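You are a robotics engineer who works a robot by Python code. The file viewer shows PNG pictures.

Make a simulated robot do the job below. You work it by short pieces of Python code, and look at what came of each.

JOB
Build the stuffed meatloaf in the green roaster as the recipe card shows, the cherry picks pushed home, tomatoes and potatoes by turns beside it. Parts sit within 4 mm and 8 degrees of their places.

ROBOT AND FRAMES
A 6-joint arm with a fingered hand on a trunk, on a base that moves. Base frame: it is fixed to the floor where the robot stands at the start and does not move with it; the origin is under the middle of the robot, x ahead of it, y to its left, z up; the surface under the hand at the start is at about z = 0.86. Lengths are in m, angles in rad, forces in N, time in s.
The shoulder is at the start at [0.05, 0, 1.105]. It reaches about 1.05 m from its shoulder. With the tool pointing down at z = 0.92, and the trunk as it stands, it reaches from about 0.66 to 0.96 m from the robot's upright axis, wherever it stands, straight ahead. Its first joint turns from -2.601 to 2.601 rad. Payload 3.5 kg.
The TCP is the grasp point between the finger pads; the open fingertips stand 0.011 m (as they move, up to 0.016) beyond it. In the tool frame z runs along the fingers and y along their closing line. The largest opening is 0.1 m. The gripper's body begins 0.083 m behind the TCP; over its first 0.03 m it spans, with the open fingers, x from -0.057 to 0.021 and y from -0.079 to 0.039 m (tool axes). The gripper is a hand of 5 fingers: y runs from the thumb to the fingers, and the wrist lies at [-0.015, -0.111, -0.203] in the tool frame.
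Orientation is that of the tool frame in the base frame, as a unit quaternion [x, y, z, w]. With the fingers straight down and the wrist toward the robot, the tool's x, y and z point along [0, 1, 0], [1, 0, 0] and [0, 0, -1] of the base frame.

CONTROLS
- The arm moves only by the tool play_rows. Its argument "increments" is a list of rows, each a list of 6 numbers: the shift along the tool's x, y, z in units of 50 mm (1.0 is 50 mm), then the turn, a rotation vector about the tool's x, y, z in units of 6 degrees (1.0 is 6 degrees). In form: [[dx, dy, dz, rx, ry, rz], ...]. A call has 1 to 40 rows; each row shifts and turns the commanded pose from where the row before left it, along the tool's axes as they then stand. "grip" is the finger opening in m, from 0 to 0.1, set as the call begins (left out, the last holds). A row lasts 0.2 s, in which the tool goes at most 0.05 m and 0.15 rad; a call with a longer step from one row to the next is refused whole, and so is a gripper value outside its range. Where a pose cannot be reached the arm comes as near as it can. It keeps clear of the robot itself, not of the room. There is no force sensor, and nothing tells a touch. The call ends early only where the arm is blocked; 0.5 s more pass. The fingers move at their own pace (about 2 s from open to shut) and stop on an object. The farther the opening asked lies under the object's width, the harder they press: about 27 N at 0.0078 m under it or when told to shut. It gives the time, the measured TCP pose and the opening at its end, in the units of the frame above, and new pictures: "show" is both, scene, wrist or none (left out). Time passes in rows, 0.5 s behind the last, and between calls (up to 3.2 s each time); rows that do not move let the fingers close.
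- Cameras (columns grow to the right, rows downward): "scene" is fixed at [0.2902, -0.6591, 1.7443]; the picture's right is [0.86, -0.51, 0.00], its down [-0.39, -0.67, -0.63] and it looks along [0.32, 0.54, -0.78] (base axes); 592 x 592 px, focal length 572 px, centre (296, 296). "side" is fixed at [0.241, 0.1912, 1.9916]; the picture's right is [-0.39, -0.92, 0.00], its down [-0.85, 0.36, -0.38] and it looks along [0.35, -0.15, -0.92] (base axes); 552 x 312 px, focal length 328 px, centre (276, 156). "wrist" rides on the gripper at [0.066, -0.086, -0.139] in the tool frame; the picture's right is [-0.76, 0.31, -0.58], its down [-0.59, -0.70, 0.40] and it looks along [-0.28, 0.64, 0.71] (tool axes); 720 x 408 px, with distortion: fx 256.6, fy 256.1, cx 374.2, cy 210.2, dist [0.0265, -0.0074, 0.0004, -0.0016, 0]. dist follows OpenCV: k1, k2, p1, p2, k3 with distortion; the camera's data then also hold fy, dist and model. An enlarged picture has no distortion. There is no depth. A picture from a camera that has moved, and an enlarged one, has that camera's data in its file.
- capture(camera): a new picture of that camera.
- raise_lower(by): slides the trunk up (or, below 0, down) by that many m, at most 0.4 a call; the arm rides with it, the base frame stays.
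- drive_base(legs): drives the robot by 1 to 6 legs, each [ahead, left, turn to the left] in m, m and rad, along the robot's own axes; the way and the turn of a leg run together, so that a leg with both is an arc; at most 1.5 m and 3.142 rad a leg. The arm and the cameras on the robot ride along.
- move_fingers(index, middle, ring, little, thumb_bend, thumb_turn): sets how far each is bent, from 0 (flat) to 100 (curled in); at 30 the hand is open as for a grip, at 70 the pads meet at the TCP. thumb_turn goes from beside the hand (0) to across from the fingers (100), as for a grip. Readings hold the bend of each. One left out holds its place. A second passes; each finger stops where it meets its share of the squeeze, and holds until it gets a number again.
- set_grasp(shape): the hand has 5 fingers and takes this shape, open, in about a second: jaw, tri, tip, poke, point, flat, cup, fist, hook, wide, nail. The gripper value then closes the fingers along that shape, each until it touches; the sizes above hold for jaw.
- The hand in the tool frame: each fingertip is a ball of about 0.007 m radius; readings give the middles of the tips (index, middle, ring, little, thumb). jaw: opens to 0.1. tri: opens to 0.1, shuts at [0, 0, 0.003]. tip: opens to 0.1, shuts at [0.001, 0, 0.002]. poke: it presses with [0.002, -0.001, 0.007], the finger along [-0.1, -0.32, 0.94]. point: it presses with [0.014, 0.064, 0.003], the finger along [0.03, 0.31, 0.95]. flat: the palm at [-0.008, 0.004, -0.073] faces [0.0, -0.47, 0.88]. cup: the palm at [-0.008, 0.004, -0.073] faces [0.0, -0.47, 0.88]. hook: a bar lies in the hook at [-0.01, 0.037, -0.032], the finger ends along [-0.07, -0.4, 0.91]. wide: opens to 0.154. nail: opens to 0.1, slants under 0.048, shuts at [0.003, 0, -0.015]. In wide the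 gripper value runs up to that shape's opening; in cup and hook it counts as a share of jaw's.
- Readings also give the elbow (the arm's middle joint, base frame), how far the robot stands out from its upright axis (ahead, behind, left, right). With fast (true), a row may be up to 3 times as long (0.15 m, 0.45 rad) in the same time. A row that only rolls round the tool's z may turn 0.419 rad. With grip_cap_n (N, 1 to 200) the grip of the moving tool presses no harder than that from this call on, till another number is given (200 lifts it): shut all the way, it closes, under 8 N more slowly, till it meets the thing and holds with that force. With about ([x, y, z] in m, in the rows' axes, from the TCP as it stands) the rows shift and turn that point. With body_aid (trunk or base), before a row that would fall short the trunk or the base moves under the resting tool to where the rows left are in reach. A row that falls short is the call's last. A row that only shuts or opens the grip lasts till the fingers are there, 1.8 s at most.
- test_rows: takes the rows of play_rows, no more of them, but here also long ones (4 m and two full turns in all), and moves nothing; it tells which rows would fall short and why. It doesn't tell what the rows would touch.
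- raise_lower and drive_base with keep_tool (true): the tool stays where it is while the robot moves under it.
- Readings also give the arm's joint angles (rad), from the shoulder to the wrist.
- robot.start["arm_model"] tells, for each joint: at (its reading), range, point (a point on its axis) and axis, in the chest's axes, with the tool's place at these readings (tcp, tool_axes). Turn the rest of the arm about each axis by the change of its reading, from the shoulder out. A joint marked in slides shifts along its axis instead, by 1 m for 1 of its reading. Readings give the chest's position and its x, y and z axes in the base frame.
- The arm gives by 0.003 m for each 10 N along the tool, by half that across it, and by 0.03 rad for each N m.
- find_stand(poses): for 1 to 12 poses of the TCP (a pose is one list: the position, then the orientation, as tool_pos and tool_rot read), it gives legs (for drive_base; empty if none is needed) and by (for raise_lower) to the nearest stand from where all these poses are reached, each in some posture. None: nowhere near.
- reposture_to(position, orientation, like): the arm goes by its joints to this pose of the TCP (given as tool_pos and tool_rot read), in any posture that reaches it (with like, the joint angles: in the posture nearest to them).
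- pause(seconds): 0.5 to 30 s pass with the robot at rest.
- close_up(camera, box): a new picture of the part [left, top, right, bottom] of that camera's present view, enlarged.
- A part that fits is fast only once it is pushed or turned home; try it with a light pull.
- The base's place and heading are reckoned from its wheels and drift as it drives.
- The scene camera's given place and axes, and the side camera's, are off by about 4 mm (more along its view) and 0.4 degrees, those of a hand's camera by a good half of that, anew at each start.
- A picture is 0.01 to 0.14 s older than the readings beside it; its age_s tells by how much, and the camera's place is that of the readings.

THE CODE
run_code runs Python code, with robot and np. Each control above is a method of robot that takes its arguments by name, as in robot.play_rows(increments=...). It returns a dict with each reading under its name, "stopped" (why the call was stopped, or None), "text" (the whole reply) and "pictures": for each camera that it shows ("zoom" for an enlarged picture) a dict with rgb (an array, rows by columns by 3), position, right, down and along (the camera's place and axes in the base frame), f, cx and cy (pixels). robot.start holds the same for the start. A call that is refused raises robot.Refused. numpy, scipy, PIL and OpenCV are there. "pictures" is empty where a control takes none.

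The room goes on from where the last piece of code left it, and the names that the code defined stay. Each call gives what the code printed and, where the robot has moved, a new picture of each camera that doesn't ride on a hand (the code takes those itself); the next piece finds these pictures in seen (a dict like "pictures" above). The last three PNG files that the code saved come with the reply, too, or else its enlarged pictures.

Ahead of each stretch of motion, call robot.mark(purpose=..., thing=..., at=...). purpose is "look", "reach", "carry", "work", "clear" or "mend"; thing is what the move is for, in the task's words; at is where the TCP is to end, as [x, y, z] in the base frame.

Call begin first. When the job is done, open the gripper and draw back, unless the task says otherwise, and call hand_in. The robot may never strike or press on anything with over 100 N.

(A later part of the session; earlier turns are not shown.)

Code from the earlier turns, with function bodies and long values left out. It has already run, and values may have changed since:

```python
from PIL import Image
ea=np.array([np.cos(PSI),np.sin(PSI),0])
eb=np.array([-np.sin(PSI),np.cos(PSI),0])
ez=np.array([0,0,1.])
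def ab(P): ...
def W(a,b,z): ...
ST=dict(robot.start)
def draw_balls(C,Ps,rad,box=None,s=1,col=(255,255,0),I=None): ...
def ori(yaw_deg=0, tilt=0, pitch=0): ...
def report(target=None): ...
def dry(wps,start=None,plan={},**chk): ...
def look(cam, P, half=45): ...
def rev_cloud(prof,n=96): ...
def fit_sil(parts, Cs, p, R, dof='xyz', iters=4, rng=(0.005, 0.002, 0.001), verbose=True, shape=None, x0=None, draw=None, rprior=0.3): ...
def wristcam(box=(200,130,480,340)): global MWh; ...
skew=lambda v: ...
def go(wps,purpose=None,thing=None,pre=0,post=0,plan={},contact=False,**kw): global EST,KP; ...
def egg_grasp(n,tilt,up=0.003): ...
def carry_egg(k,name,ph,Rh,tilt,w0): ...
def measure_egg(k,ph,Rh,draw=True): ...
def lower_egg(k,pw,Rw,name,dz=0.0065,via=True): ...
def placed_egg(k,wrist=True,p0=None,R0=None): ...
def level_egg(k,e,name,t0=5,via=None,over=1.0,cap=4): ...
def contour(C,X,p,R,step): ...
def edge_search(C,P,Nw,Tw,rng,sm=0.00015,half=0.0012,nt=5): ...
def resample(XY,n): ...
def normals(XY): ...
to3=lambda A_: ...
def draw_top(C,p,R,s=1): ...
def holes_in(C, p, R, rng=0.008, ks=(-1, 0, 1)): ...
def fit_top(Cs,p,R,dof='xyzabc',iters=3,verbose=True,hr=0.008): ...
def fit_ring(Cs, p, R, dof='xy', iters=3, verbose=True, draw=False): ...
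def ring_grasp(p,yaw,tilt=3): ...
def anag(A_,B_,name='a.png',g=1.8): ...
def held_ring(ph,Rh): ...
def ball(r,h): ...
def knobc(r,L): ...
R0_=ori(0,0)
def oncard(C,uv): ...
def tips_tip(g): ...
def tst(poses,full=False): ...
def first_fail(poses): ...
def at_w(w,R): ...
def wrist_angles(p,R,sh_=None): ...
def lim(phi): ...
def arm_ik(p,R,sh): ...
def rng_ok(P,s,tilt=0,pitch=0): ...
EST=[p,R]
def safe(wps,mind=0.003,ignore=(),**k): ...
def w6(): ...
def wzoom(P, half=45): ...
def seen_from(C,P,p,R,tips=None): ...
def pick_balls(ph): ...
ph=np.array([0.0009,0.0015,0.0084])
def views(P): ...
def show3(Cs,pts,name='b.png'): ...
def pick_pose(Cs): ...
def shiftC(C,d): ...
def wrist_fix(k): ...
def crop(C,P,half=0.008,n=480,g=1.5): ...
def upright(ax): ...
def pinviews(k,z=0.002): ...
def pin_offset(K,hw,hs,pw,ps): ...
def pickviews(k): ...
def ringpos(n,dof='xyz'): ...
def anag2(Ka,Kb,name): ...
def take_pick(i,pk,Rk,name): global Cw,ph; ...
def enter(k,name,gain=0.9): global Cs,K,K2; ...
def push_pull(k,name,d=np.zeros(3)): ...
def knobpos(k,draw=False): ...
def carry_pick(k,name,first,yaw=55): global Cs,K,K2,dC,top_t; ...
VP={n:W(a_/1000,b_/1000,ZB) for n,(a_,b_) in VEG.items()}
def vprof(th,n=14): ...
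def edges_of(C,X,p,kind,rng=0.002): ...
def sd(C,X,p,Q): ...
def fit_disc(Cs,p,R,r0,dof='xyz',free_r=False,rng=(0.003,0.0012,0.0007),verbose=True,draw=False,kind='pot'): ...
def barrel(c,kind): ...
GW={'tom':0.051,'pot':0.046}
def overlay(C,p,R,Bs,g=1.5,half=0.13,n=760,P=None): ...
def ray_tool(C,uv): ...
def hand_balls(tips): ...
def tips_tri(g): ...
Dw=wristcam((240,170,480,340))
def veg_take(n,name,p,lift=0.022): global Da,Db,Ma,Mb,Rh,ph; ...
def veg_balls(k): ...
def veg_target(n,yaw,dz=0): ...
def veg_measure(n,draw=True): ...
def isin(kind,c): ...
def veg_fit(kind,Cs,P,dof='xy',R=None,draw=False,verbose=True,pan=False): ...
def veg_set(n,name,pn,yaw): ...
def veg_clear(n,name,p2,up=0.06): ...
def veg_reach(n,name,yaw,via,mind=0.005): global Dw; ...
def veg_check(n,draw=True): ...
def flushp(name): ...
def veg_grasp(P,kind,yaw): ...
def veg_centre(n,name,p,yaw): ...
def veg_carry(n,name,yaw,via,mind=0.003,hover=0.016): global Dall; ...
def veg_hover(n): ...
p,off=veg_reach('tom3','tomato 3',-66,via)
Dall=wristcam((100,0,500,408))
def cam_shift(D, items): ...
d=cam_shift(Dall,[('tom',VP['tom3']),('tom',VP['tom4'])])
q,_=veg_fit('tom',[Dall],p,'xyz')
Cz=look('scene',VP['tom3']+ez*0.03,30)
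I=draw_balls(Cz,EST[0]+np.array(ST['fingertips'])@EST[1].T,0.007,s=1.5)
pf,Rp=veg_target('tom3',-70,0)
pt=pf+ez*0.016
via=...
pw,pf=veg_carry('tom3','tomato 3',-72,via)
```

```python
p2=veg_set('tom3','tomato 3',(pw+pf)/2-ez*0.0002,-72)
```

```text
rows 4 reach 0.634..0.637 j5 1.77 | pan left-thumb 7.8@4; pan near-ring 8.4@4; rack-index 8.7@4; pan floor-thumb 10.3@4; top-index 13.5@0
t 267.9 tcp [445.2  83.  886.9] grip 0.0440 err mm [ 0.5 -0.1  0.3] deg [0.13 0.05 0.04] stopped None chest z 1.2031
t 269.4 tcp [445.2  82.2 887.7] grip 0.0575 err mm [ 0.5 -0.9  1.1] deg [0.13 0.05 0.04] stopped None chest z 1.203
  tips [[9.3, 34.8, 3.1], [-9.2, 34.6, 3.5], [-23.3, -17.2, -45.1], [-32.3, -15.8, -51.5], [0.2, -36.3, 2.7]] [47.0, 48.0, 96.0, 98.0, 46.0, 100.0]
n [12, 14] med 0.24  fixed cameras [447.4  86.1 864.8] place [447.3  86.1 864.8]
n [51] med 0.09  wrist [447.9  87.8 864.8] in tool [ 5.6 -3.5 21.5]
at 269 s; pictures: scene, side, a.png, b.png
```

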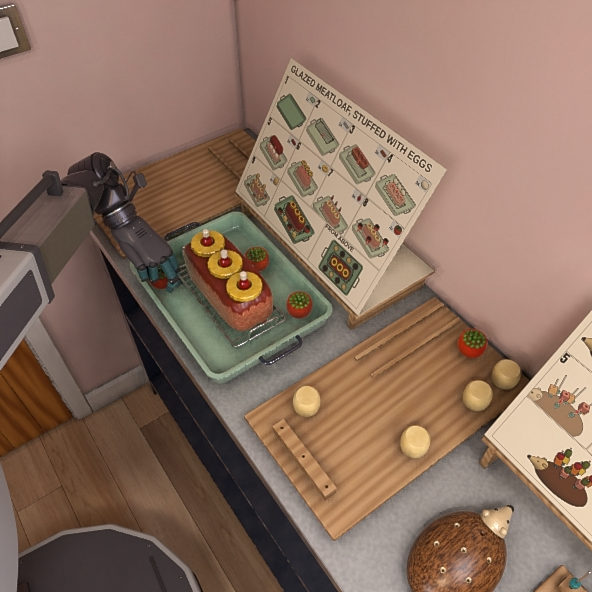

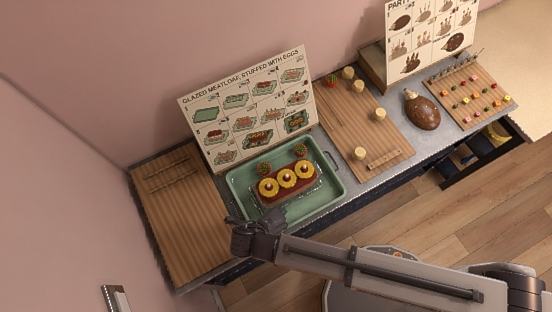

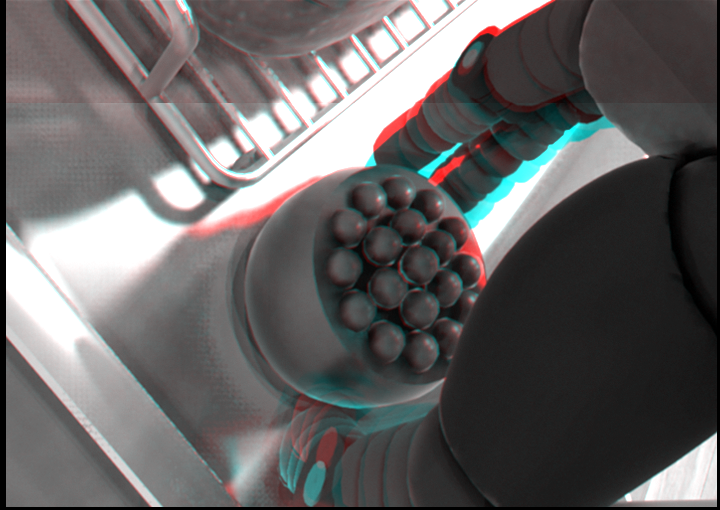

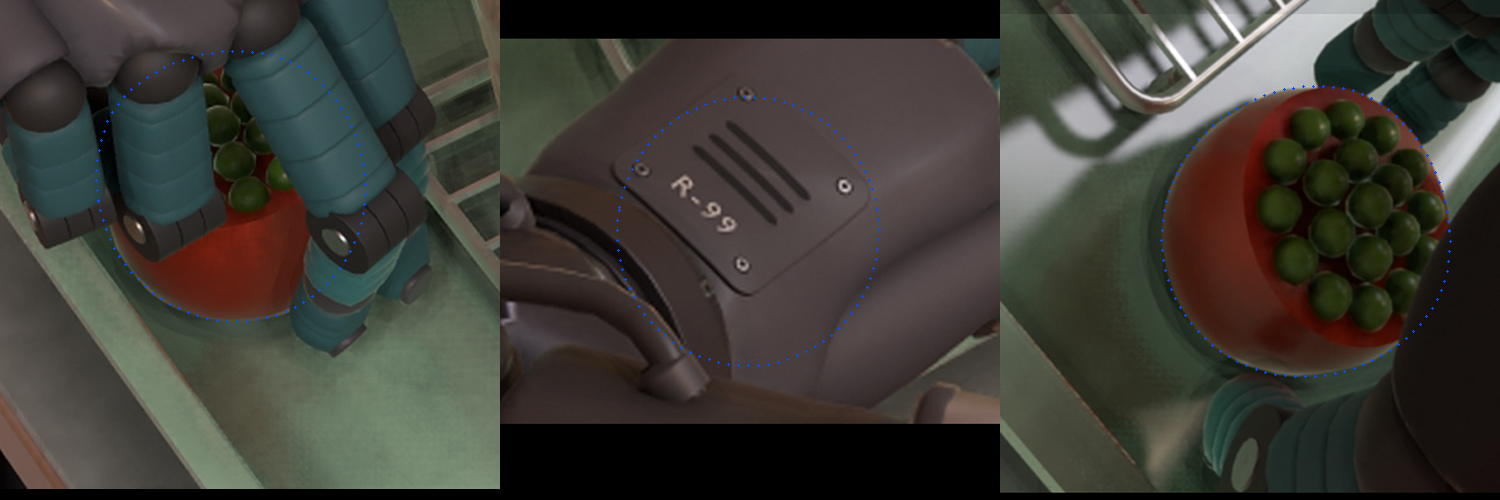

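```python
veg_clear('tom3','tomato 3',p2)
via=[(W(0.445,0.04,0.985),ori(-72,3),0.04),(W(0.46,-0.13,1.0),ori(-72,3),0.08),(W(0.585,-0.39,1.0),ori(-64,3),0.09),(W(0.78,-0.408,0.98),ori(-58,3),0.05)]
for yaw in (-54,-58,-62):
    pg,Rg=veg_grasp(VP['tom4'],'tom',yaw); pg=pg+W(0.0005,0.002,0)
    dry(via+[(pg+ez*0.07-eb*0.003-ea*0.002,Rg,0.035),(pg,Rg)],plan=dict(v0=0.012,dec=0.005,v1=0.002),tips=tips_tri(0.063),show=8)
```

```text
rows 5 reach 0.630..0.637 j5 1.83 | tom3-thumb 0.2@0; pan left-thumb 8.1@0; pan near-ring 8.4@0; rack-index 8.7@0
t 271.0 tcp [443.5  84.4 947.2] grip 0.0576 err mm [-0.5 -1.   0.6] deg [0.   0.15 0.04] stopped None chest z 1.203
rows 23 reach 0.504..0.792 j5 1.85 | tom4-ring 3.3@23; back wall-index 5.5@23; boardR-thumb 10.5@23; card-wrist 14.6@23; pot4-middle 15.2@23; railR-thumb 17.2@23; top-index 18.9@0; counter-thumb 23.3@23
rows 23 reach 0.504..0.798 j5 1.85 | tom4-ring 3.3@23; back wall-index 7.9@23; card-wrist 8.7@23; boardR-thumb 10.5@23; pot4-middle 13.1@23; railR-thumb 15.8@23; top-index 18.9@0; counter-thumb 23.3@23
rows 23 reach 0.504..0.805 j5 1.85 | tom4-ring 3.3@23; card-wrist 3.6@23; back wall-camera 3.8@23; boardR-thumb 10.5@23; pot4-middle 11.2@23; railR-thumb 14.7@23; top-index 18.9@0; counter-thumb 23.3@23
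at 271 s; pictures: scene, side
```

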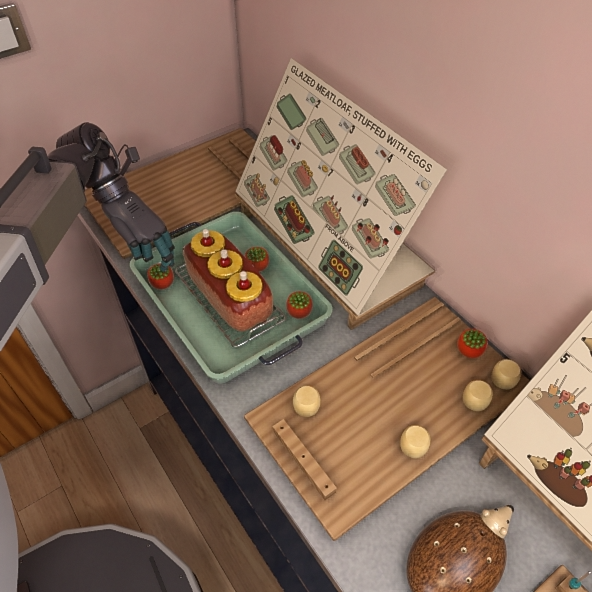

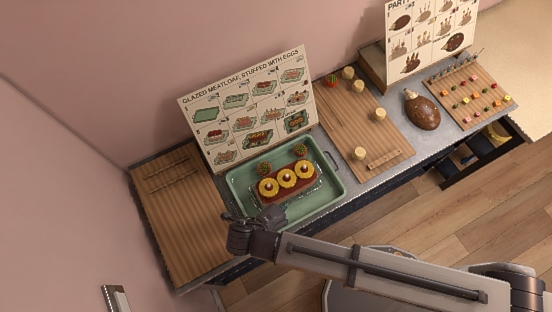

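```python
def veg_reach(n,name,yaw,via,mind=0.005,bias=np.zeros(3),top=np.zeros(3),g=0.012):
    global Dw
    k=n[:3]; pg,Rg=veg_grasp(VP[n],k,yaw); pg=pg+bias; wps=via+[(pg+ez*0.072+top,Rg,0.035),(pg,Rg)]; pl=dict(v0=0.012,dec=0.005,v1=0.002)
    safe(wps,mind,plan=pl,tips=tips_tri(GW[k]+g),show=6,ignore=(n,))
    go(wps,'reach',name,plan=pl,grip=GW[k]+g); report(tuple(EST))
    Dw=wristcam((240,170,480,340)); p,_=veg_fit(k,[Dw],VP[n],draw=True); off=EST[1].T@(veg_grasp(p,k,yaw)[0]-EST[0])
    print((ab(p)*1000).round(1),'off the wanted grasp, tool axes',(off*1000).round(1)); return p,off
p,off=veg_reach('tom4','tomato 4',-55,via,bias=W(0.0005,0.0018,0),top=W(-0.003,-0.003,0))
veg_check('tom3'); flushp('b.png')
```

```text
rows 23 reach 0.504..0.794 j5 1.85 | tom4-ring 3.3@23; back wall-index 6.1@23; boardR-thumb 10.5@23; card-wrist 13.3@23; pot4-middle 14.5@23; railR-thumb 17.0@23
t 276.0 tcp [ 834.1 -395.   894.1] grip 0.0625 err mm [ 2.3 -0.8 -0.8] deg [-0.26  0.1   0.22] stopped None chest z 1.2027
t 276.0 tcp [ 834.1 -395.   894.1] grip 0.0625 err mm [ 1.2 -0.5 -0.4] deg [-0.26  0.09  0.21] stopped None chest z 1.2027
n [63] med 0.18  [ 832.5 -391.7  872.8] off the wanted grasp, tool axes [ 0.2 -2.1 -0.4]
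n [94, 62] med 0.09  tom3 [447.8  85.  864.8] off [ 0.5 -1.   0. ]
at 276 s; pictures: scene, side, b.png
```

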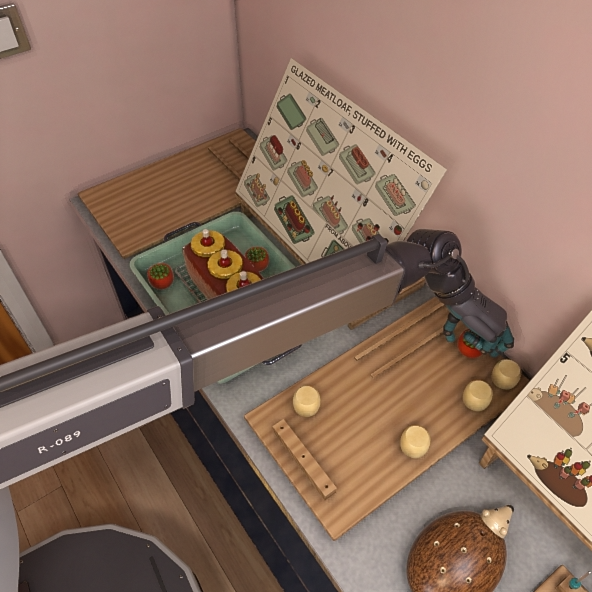

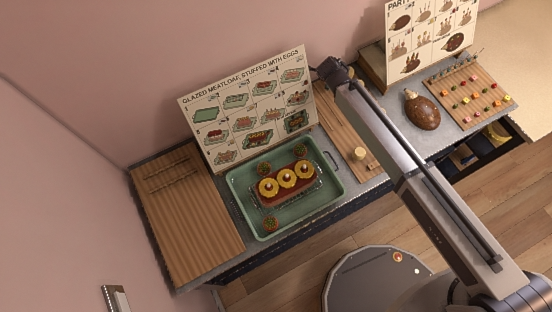

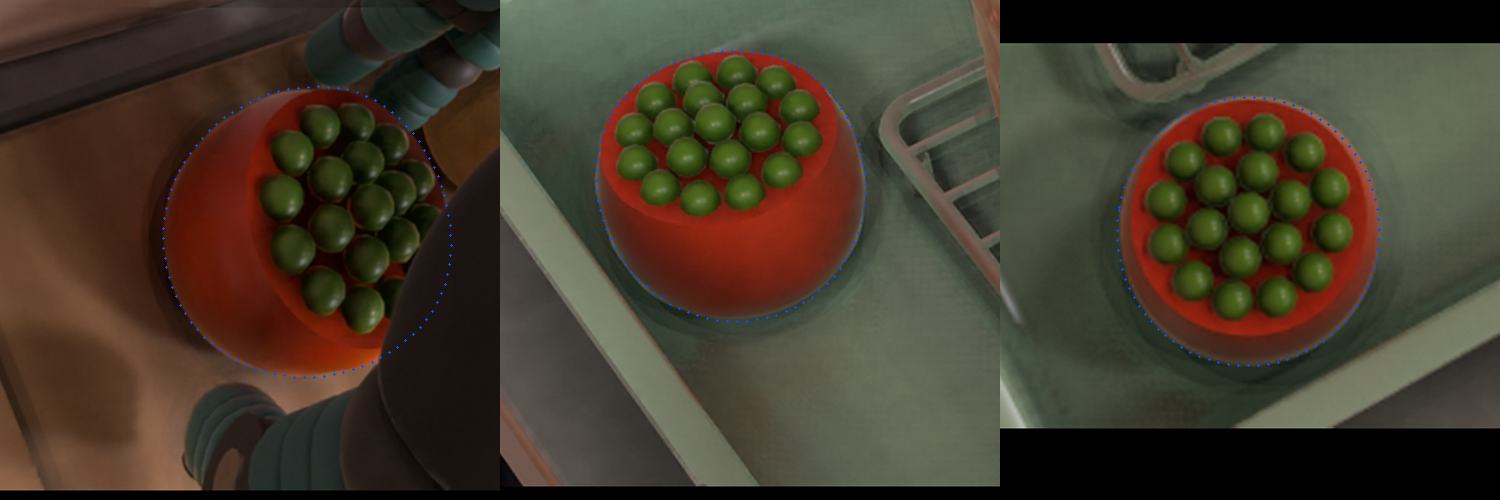

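```python
veg_take('tom4','tomato 4',p)
pf,Rp=veg_target('tom4',-73,0); pt=pf+ez*0.016
via=[(W(0.815,-0.402,0.965),ori(-55,3),0.03),(W(0.59,-0.39,0.995),ori(-64,3),0.09),(W(0.462,-0.17,0.995),ori(-76,3),0.07)]
dry(via+[(pt+ez*0.062,Rp,0.035),(pt,Rp)],plan=dict(v0=0.008,vmax=0.04,dec=0.006,v1=0.002),extra=veg_balls('tom'),show=9);
```

```text
t 277.3 tcp [ 834.1 -395.   894.3] grip 0.0443 err mm [ 1.2 -0.5 -0.2] deg [-0.12  0.    0.06] stopped None chest z 1.2028
  tips [[7.6, 27.9, 3.9], [-9.1, 27.3, 3.8], [-23.0, -17.7, -47.1], [-32.3, -16.8, -55.0], [1.0, -31.9, 3.0]] [54.0, 55.0, 97.0, 100.0, 52.0, 100.0]
n [48] med 0.07  foot in tool [ 2.4 -3.3 21.6]
t 278.8 tcp [ 833.2 -393.9  918.5] grip 0.0432 err mm [0.3 0.6 2. ] deg [-0.15  0.12  0.1 ] stopped None chest z 1.2027
[[8.7, 27.2, 4.3], [-9.5, 25.6, 3.2], [-23.3, -19.8, -55.0], [-32.1, -16.9, -61.1], [-1.2, -32.4, 2.9]]
n [41] med 0.16  foot in tool [ 2.4 -3.7 21.6]
rows 21 reach 0.501..0.792 j5 1.74 | back wall-index 7.9@0; pan near-held 8.1@21; top-index 13.7@19; card-camera 14.1@3; rack-held 14.7@21; pan floor-held 16.0@21; bottom-index 18.3@21; counter-held 20.8@21; boardR-held 22.7@0
at 279 s; pictures: scene, side, a.png
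```

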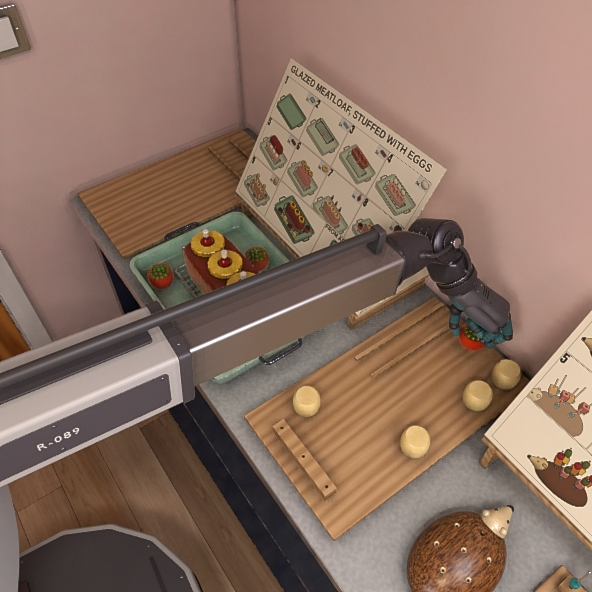

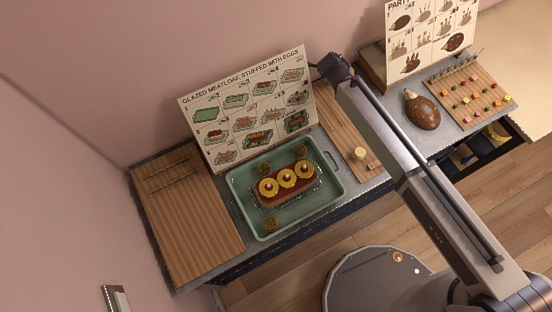

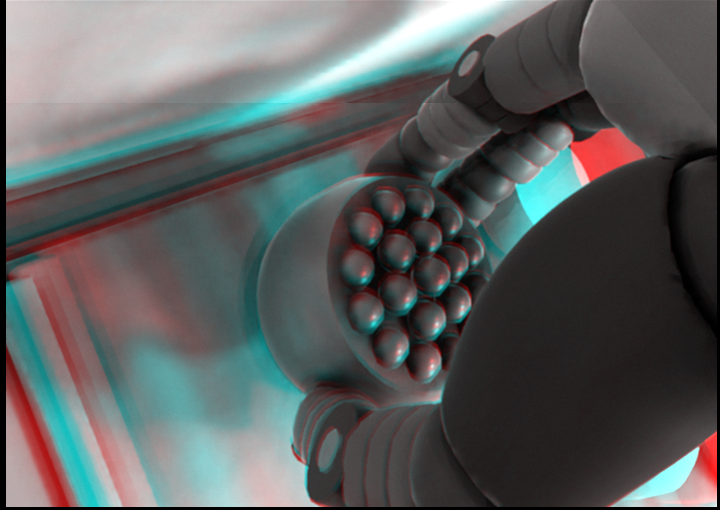

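```python
pw,pf=veg_carry('tom4','tomato 4',-73,via)
```

```text
final: rows 2 reach 0.540..0.543 j5 1.66 | rack-index 6.5@2; pan near-ring 9.6@2; pan floor-thumb 10.2@2; top-index 12.3@0; bottom-index 14.1@2
rows 21 reach 0.501..0.792 j5 1.74 | back wall-index 7.9@0; pan near-held 8.1@21; top-index 13.7@19; card-camera 14.1@3; rack-held 14.7@21; pan floor-held 16.0@21; bottom-index 18.3@21
t 283.3 tcp [446.8 -66.3 902.1] grip 0.0435 err mm [-0.8  0.3 -0.4] deg [-0.21 -0.1   0.1 ] stopped None chest z 1.2028
t 283.3 tcp [446.8 -66.3 902.1] grip 0.0435 err mm [-0.4  0.2 -0.2] deg [-0.21 -0.1   0.1 ] stopped None chest z 1.2028
n [83] med 0.16 ring2 [ 0.02  1.3  -0.4 ]
n [65] med 0.17  wrist [447.6 -62.1 880.6] with the ring [447.5 -63.5 881. ]
n [30, 6] med 0.13  fixed cameras [446.7 -64.5 881. ] place [447.7 -62.6 864.8]
at 283 s; pictures: scene, side, a.png, b.png
```

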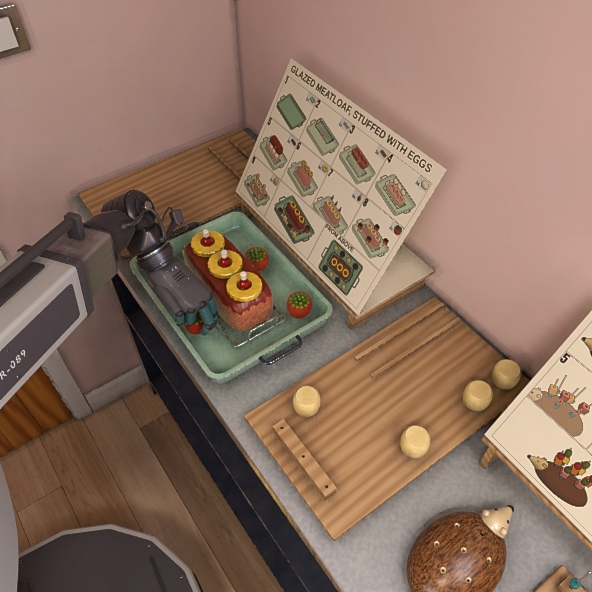

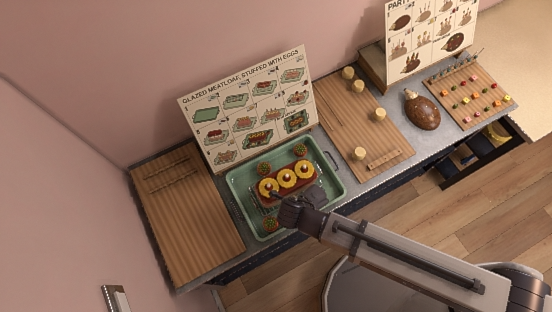

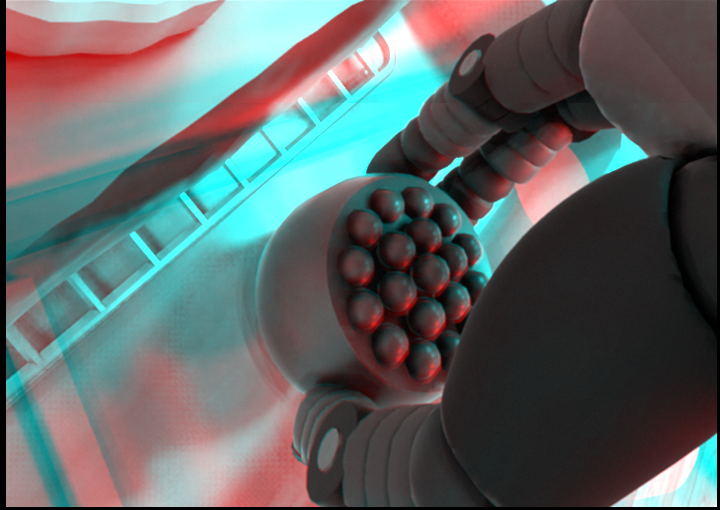

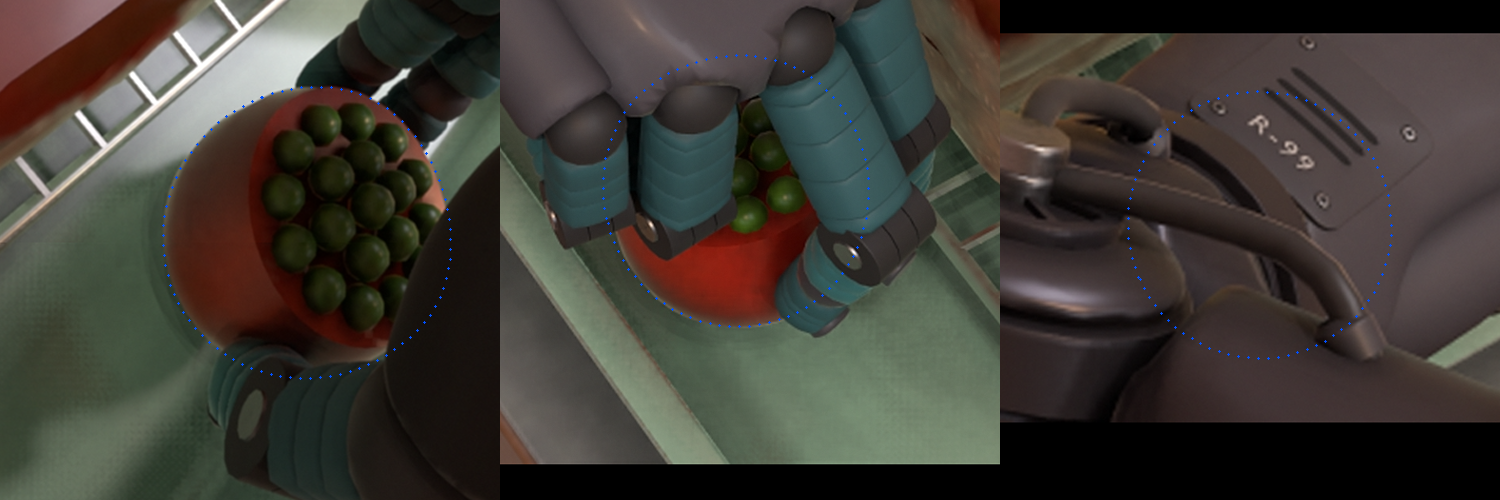

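```python
p2=veg_set('tom4','tomato 4',(pw+pf)/2-ez*0.0002,-73)
```

```text
rows 4 reach 0.541..0.545 j5 1.65 | rack-index 6.3@4; pan near-ring 9.4@4; pan floor-thumb 9.8@4; top-index 12.1@2; bottom-index 13.9@4
t 284.3 tcp [448.  -65.  886.4] grip 0.0441 err mm [0.3 0.3 0.3] deg [-0.21 -0.1   0.1 ] stopped None chest z 1.2029
t 285.8 tcp [448.4 -65.5 885.2] grip 0.0578 err mm [ 0.8 -0.2 -0.9] deg [-0.21 -0.1   0.1 ] stopped None chest z 1.2028
  tips [[9.2, 36.1, 4.0], [-9.4, 35.5, 3.3], [-23.1, -17.5, -43.0], [-32.3, -17.3, -52.0], [-0.5, -37.1, 2.4]] [47.0, 47.0, 95.0, 98.0, 46.0, 100.0]
n [15, 5] med 0.03  fixed cameras [448.2 -63.8 864.8] place [447.7 -62.6 864.8]
n [51] med 0.16  wrist [448.  -63.2 864.8] in tool [ 2.  -1.9 21.2]
at 286 s; pictures: scene, side, a.png, b.png
```

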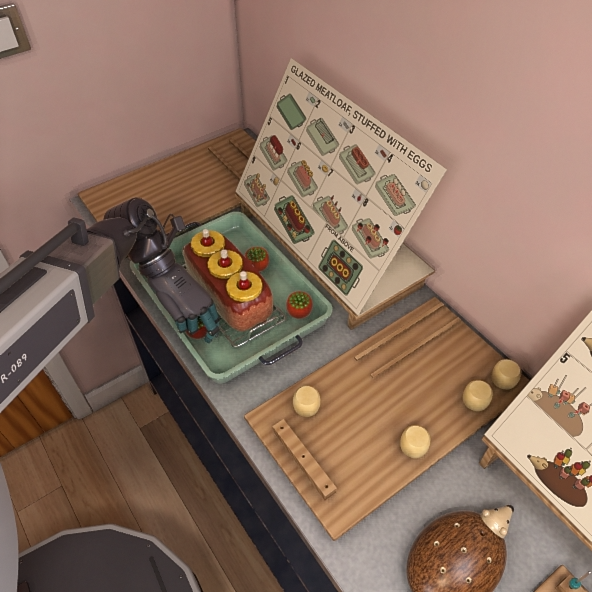

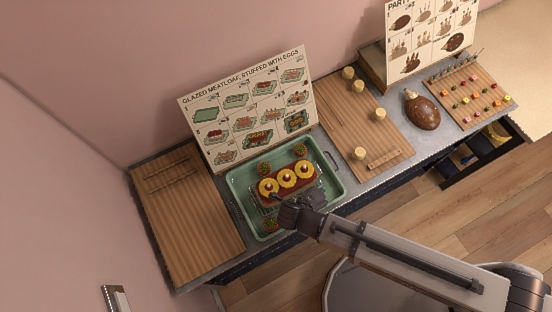

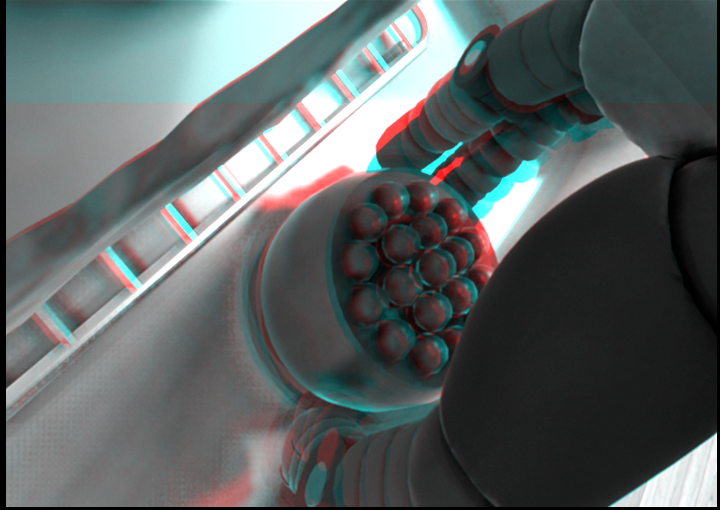

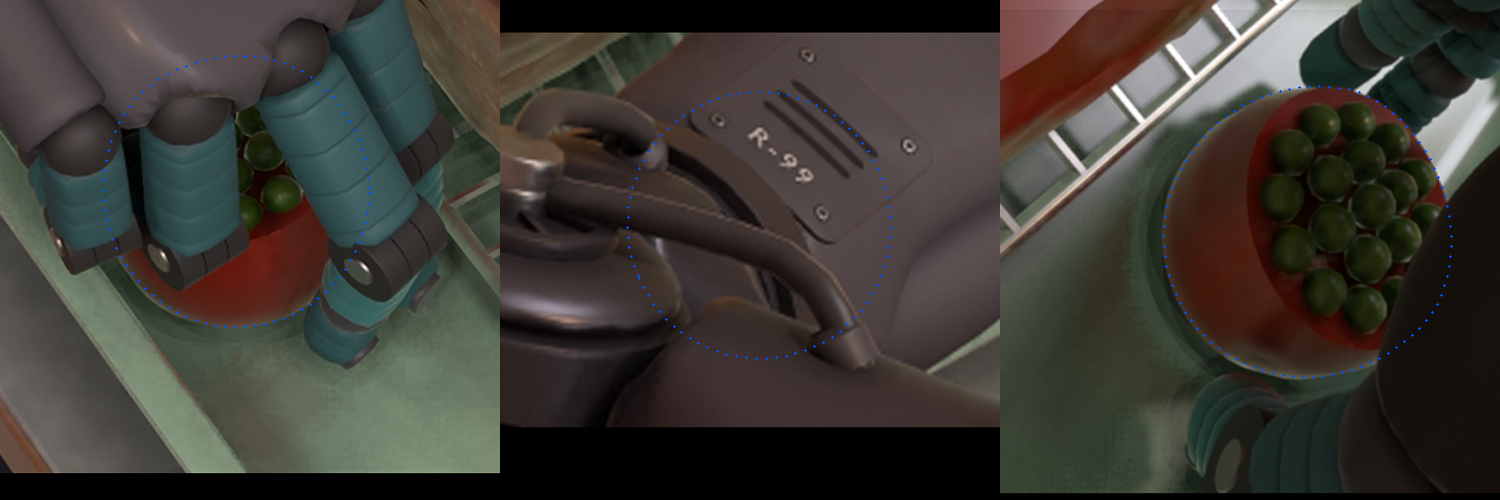

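```python
veg_clear('tom4','tomato 4',p2)
via=[(W(0.45,-0.10,0.985),ori(-75,3),0.03),(W(0.49,-0.24,0.995),ori(-74,3),0.06),(W(0.61,-0.42,0.99),ori(-62,3),0.1),(W(0.785,-0.468,0.975),ori(-54,3),0.05)]
p,off=veg_reach('pot4','potato 1',-54,via,bias=W(-0.0003,0.0026,0),top=W(-0.003,0,0))
veg_check('tom4'); flushp('b.png')
```

```text
rows 5 reach 0.536..0.545 j5 1.72 | tom4-thumb 0.4@0; rack-index 5.8@0; pan near-ring 9.4@0; pan floor-index 9.8@0
t 287.3 tcp [447.3 -62.9 947.1] grip 0.0578 err mm [-0.   1.1  1. ] deg [-0.21 -0.1   0.1 ] stopped None chest z 1.2028
rows 21 reach 0.500..0.800 j5 1.76 | pot4-index 5.0@20; back wall-index 6.7@21; boardR-thumb 10.0@21; stand2-middle 13.8@19; top-index 16.5@0; counter-thumb 22.8@21
t 292.1 tcp [ 830.8 -473.5  893.3] grip 0.0578 err mm [-0.4 -0.3 -1.1] deg [ 0.15 -0.02  0.2 ] stopped None chest z 1.2044
t 292.1 tcp [ 830.8 -473.5  893.3] grip 0.0578 err mm [-0.2 -0.2 -0.5] deg [ 0.14 -0.02  0.2 ] stopped None chest z 1.2044
n [50] med 0.05 r 17.95 [ 832.7 -474.2  872.8] off the wanted grasp, tool axes [-0.2  2.2 -0.5]
n [49, 39] med 0.10  tom4 [447.5 -63.9 864.8] off [-0.2 -1.2  0. ]
at 292 s; pictures: scene, side, b.png
```

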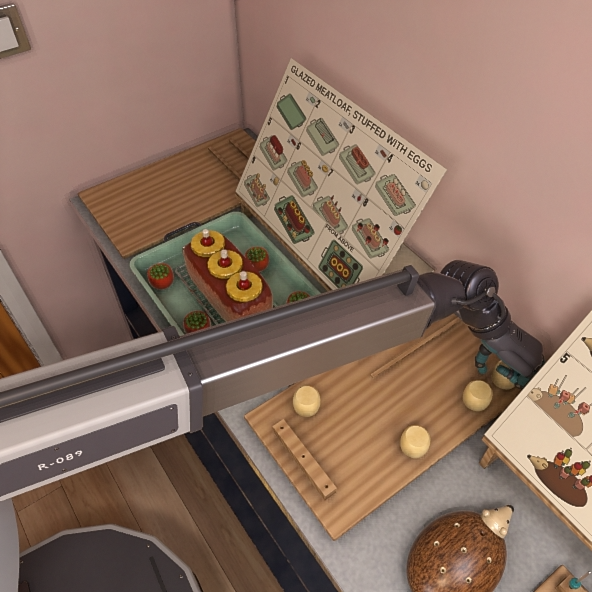

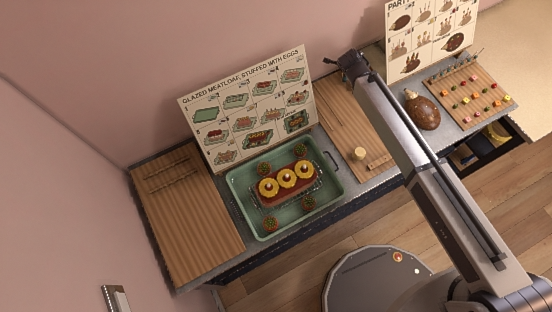

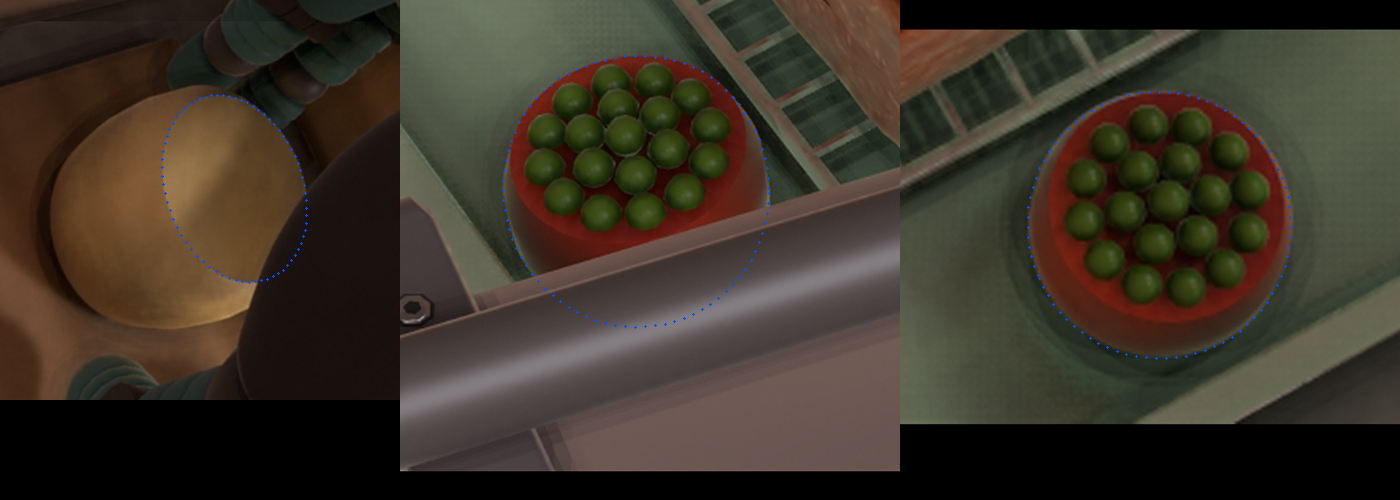

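```python
veg_take('pot4','potato 1',p)
via=[(W(0.81,-0.468,0.965),ori(-54,3),0.03),(W(0.60,-0.41,0.995),ori(-63,3),0.1),(W(0.464,-0.17,0.995),ori(-75,3),0.07),(W(0.447,-0.02,0.985),ori(-69,3),0.03)]
for yaw in (-64,-68,-72):
    pf,Rp=veg_target('pot4',yaw,0); pt=pf+ez*0.016
    dry([(pf,Rp)],start=(pt,Rp),tips=tips_tri(0.053),show=6)
dry(via+[(pt+ez*0.062,Rp,0.035),(pt,Rp)],plan=dict(v0=0.008,vmax=0.04,dec=0.006,v1=0.002),extra=veg_balls('pot'),show=9);
```

```text
t 293.6 tcp [ 830.9 -473.5  893.4] grip 0.0393 err mm [-0.1 -0.2 -0.4] deg [ 0.14 -0.02  0.2 ] stopped None chest z 1.2044
  tips [[7.8, 26.1, 3.4], [-8.3, 25.1, 4.0], [-22.8, -18.9, -48.5], [-31.5, -18.0, -57.8], [-0.1, -29.1, 2.6]] [55.0, 56.0, 98.0, 100.0, 54.0, 100.0]
n [52] med 0.06 r 17.95 foot in tool [ 1.9 -1.8 21. ]
t 294.9 tcp [ 831.2 -473.3  915.6] grip 0.0393 err mm [ 0.2  0.1 -0.2] deg [ 0.14 -0.02  0.2 ] stopped None chest z 1.2044
[[8.8, 25.3, 3.6], [-9.3, 23.8, 4.0], [-22.2, -19.6, -54.7], [-31.5, -17.0, -62.7], [0.1, -29.4, 3.1]]
n [50] med 0.07 r 17.95 foot in tool [ 1.2 -2.4 21. ]
rows 2 reach 0.572..0.575 j5 1.64 | rack-index 2.0@2; tom4-middle 3.8@2; top-index 5.7@0; pan near-thumb 7.8@2; bottom-index 7.9@2; tom3-thumb 9.4@2
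rows 2 reach 0.580..0.583 j5 1.68 | tom4-middle 2.4@2; rack-index 3.9@2; tom3-thumb 7.8@2; top-index 8.4@0; pan floor-thumb 9.5@2; pan near-ring 9.8@2
rows 2 reach 0.587..0.590 j5 1.71 | tom4-middle 1.5@2; rack-index 6.0@2; tom3-thumb 6.4@2; pan near-ring 9.5@2; pan floor-thumb 9.5@2; top-index 11.3@0
rows 24 reach 0.501..0.796 j5 1.79 | back wall-index 9.4@0; pan near-held 10.3@24; top-index 12.4@22; tom4-middle 14.3@24; tom3-thumb 15.1@24; pan floor-held 16.0@24; rack-held 17.2@24; bottom-index 17.3@24; stand2-middle 18.2@0
at 295 s; pictures: scene, side, a.png
```

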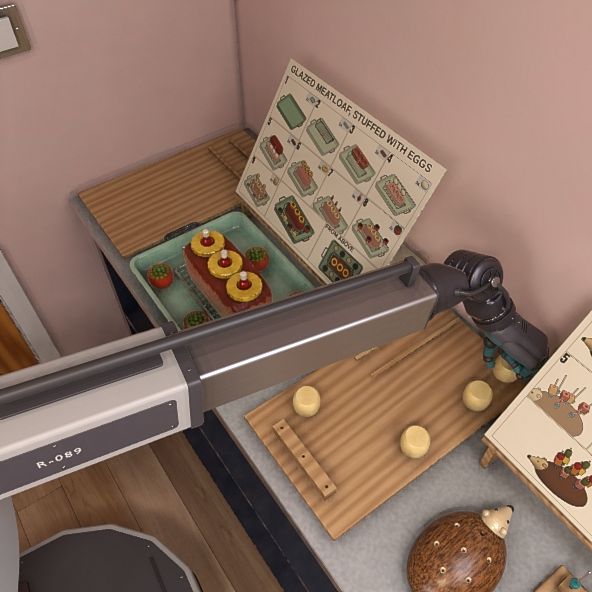

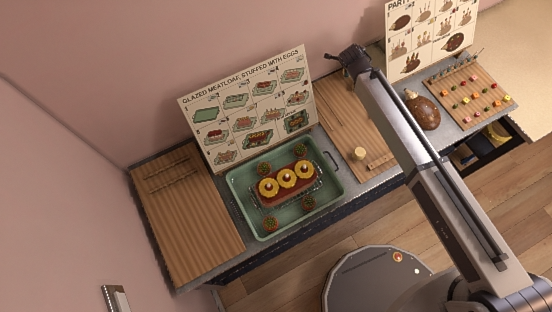

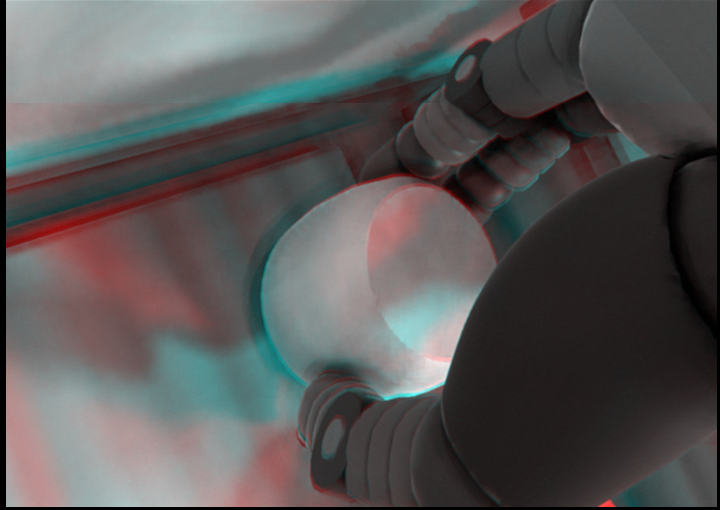

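```python
pw,pf=veg_carry('pot4','potato 1',-67,via)
```

```text
final: rows 2 reach 0.578..0.581 j5 1.67 | tom4-middle 2.7@2; rack-index 3.4@2; top-index 7.7@0; tom3-thumb 8.2@2; pan floor-thumb 9.5@2
rows 24 reach 0.501..0.796 j5 1.77 | top-index 9.2@22; back wall-index 9.4@0; pan near-held 10.4@24; bottom-index 14.6@24; tom4-middle 14.9@24; pan floor-held 16.0@24; rack-index 16.1@24
t 300.2 tcp [449.2  10.6 901.6] grip 0.0378 err mm [ 0.9  1.1 -0.2] deg [-0.18 -0.07 -0.14] stopped None chest z 1.2042
t 300.2 tcp [449.2  10.6 901.6] grip 0.0378 err mm [ 0.4  0.6 -0.1] deg [-0.18 -0.07 -0.13] stopped None chest z 1.2042
n [79] med 0.21 ring1 [0.19 1.32 0.51]
n [50] med 0.00 r 17.95 wrist [449.4  13.2 880.7] with the ring [449.3  11.9 880.2]
n [9, 0] med 0.01 r 17.95 fixed cameras [445.8  13.1 880.2] place [447.5  11.8 864.8]
at 300 s; pictures: scene, side, a.png, b.png
```

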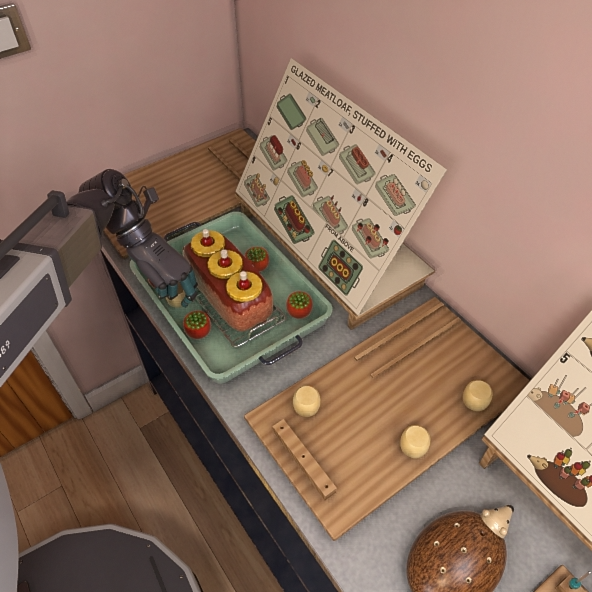

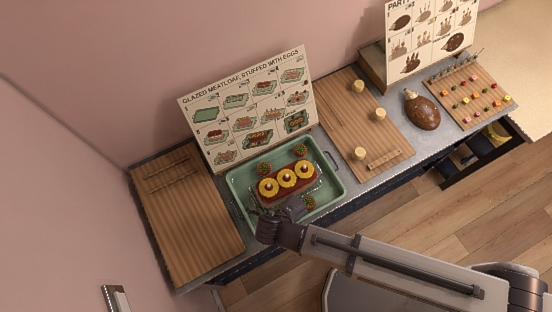

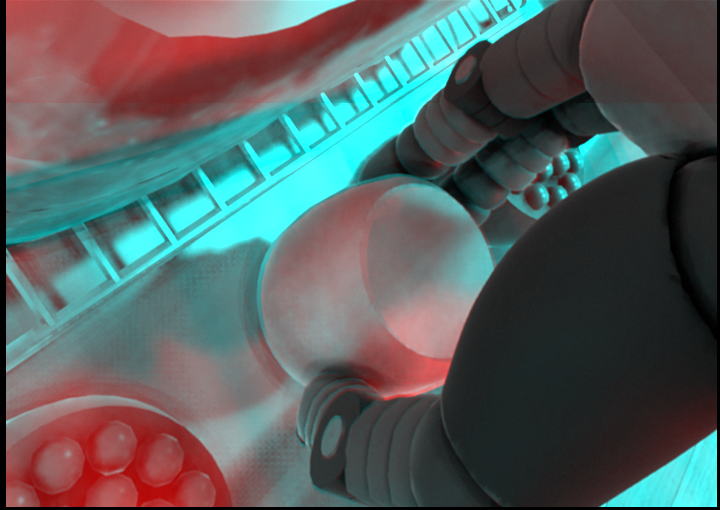

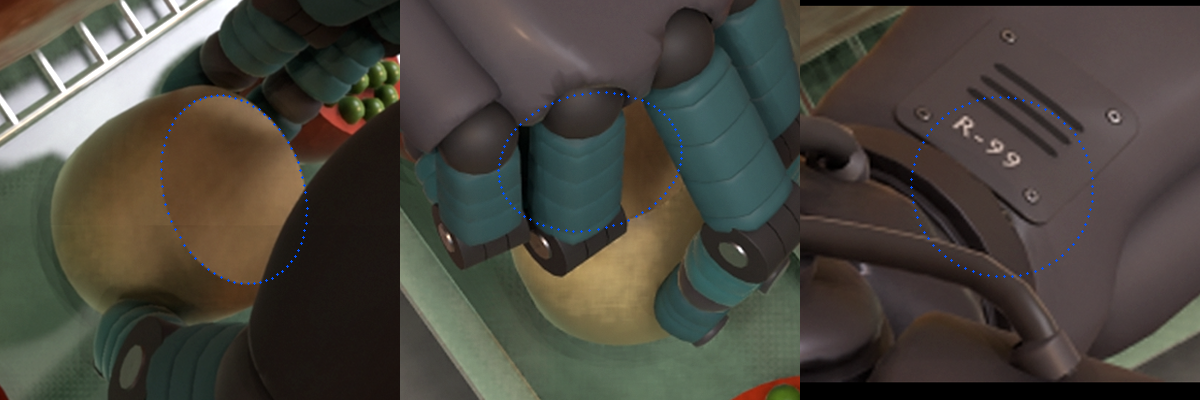

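```python
POT=rev_cloud([(0.0185,0),(0.0209,-0.0048),(0.0222,-0.0096),(0.0229,-0.0144),(0.0231,-0.019),(0.0229,-0.024),(0.0221,-0.029),(0.0205,-0.0335),(0.018,-0.0376)],96)
def pot_outline(pp,d):
    Cs=[look('scene',pp+ez*0.02,30),look('side',pp+ez*0.02,20)]; Dw=wristcam((240,170,480,340))
    pf,_=fit_sil([(POT,'tomP')],Cs,pp+d,R0_,'xy',rng=(0.003,0.0015,0.001),draw=True); print('outline, fixed',(ab(pf)*1000).round(1))
    pw,_=fit_sil([(POT,'tomP')],[Dw],pp,R0_,'xy',rng=(0.003,0.0015,0.001),draw=True); print('outline, wrist with the ring',(ab(pw+d)*1000).round(1)); flushp('b.png'); return pw+d,pf
pp=EST[0]+EST[1]@ph
pw2,pf2=pot_outline(pp,W(-0.0002,-0.0013,-0.0003))
```

```text
n [4, 8] med 0.13  outline, fixed [448.9  11.3 880.4]
n [34] med 0.18  outline, wrist with the ring [449.1  10.7 880.4]
at 300 s; pictures: b.png
```

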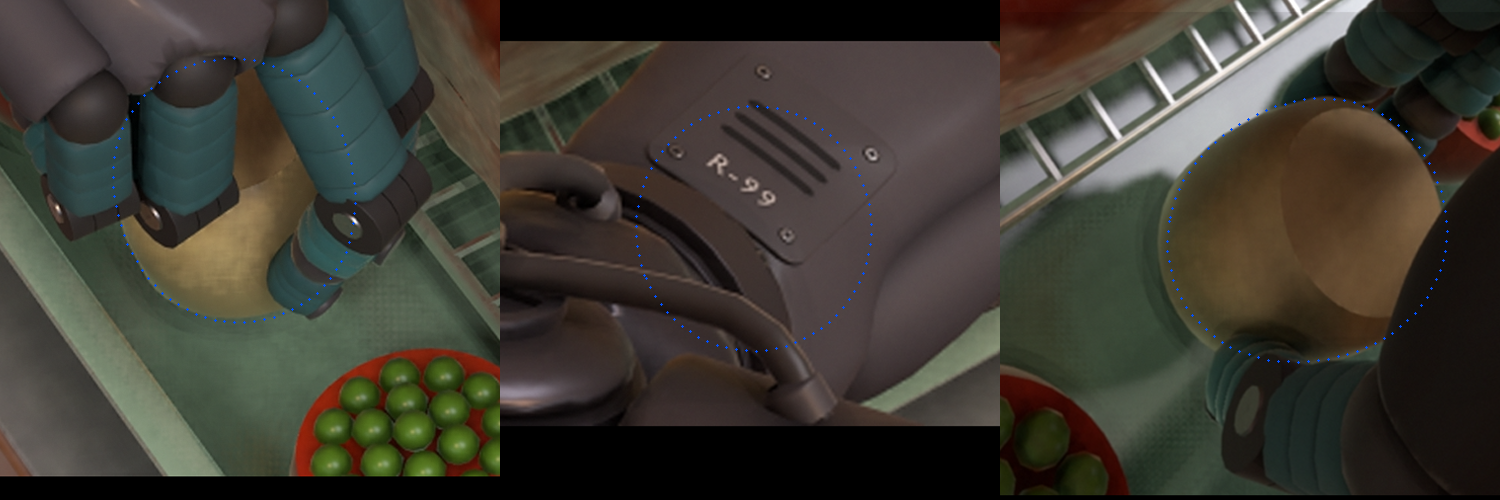

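```python
p2=veg_set('pot4','potato 1',W(0.4491,0.0114,0.8804),-67)
```

```text
rows 4 reach 0.577..0.579 j5 1.67 | tom4-middle 3.3@4; rack-index 4.3@4; top-index 7.3@0; tom3-thumb 7.7@4; pan near-thumb 8.7@4
t 301.5 tcp [447.   10.4 884.2] grip 0.0389 err mm [-0.4  0.  -1.7] deg [-0.18 -0.07 -0.13] stopped None chest z 1.2043
t 303.0 tcp [447.2  10.4 884. ] grip 0.0526 err mm [-0.2  0.  -1.9] deg [-0.18 -0.07 -0.13] stopped None chest z 1.2042
  tips [[8.7, 32.2, 4.1], [-8.4, 33.3, 3.5], [-23.8, -16.9, -42.2], [-33.0, -16.2, -51.3], [-0.1, -34.3, 2.8]] [49.0, 49.0, 94.0, 97.0, 49.0, 100.0]
n [10, 1] med 0.03 r 17.95 fixed cameras [448.5  12.4 864.8] place [447.5  11.8 864.8]
n [42] med 0.01 r 17.95 wrist [447.8  13.3 864.8] in tool [ 2.6 -2.6 21. ]
at 303 s; pictures: scene, side, a.png, b.png
```

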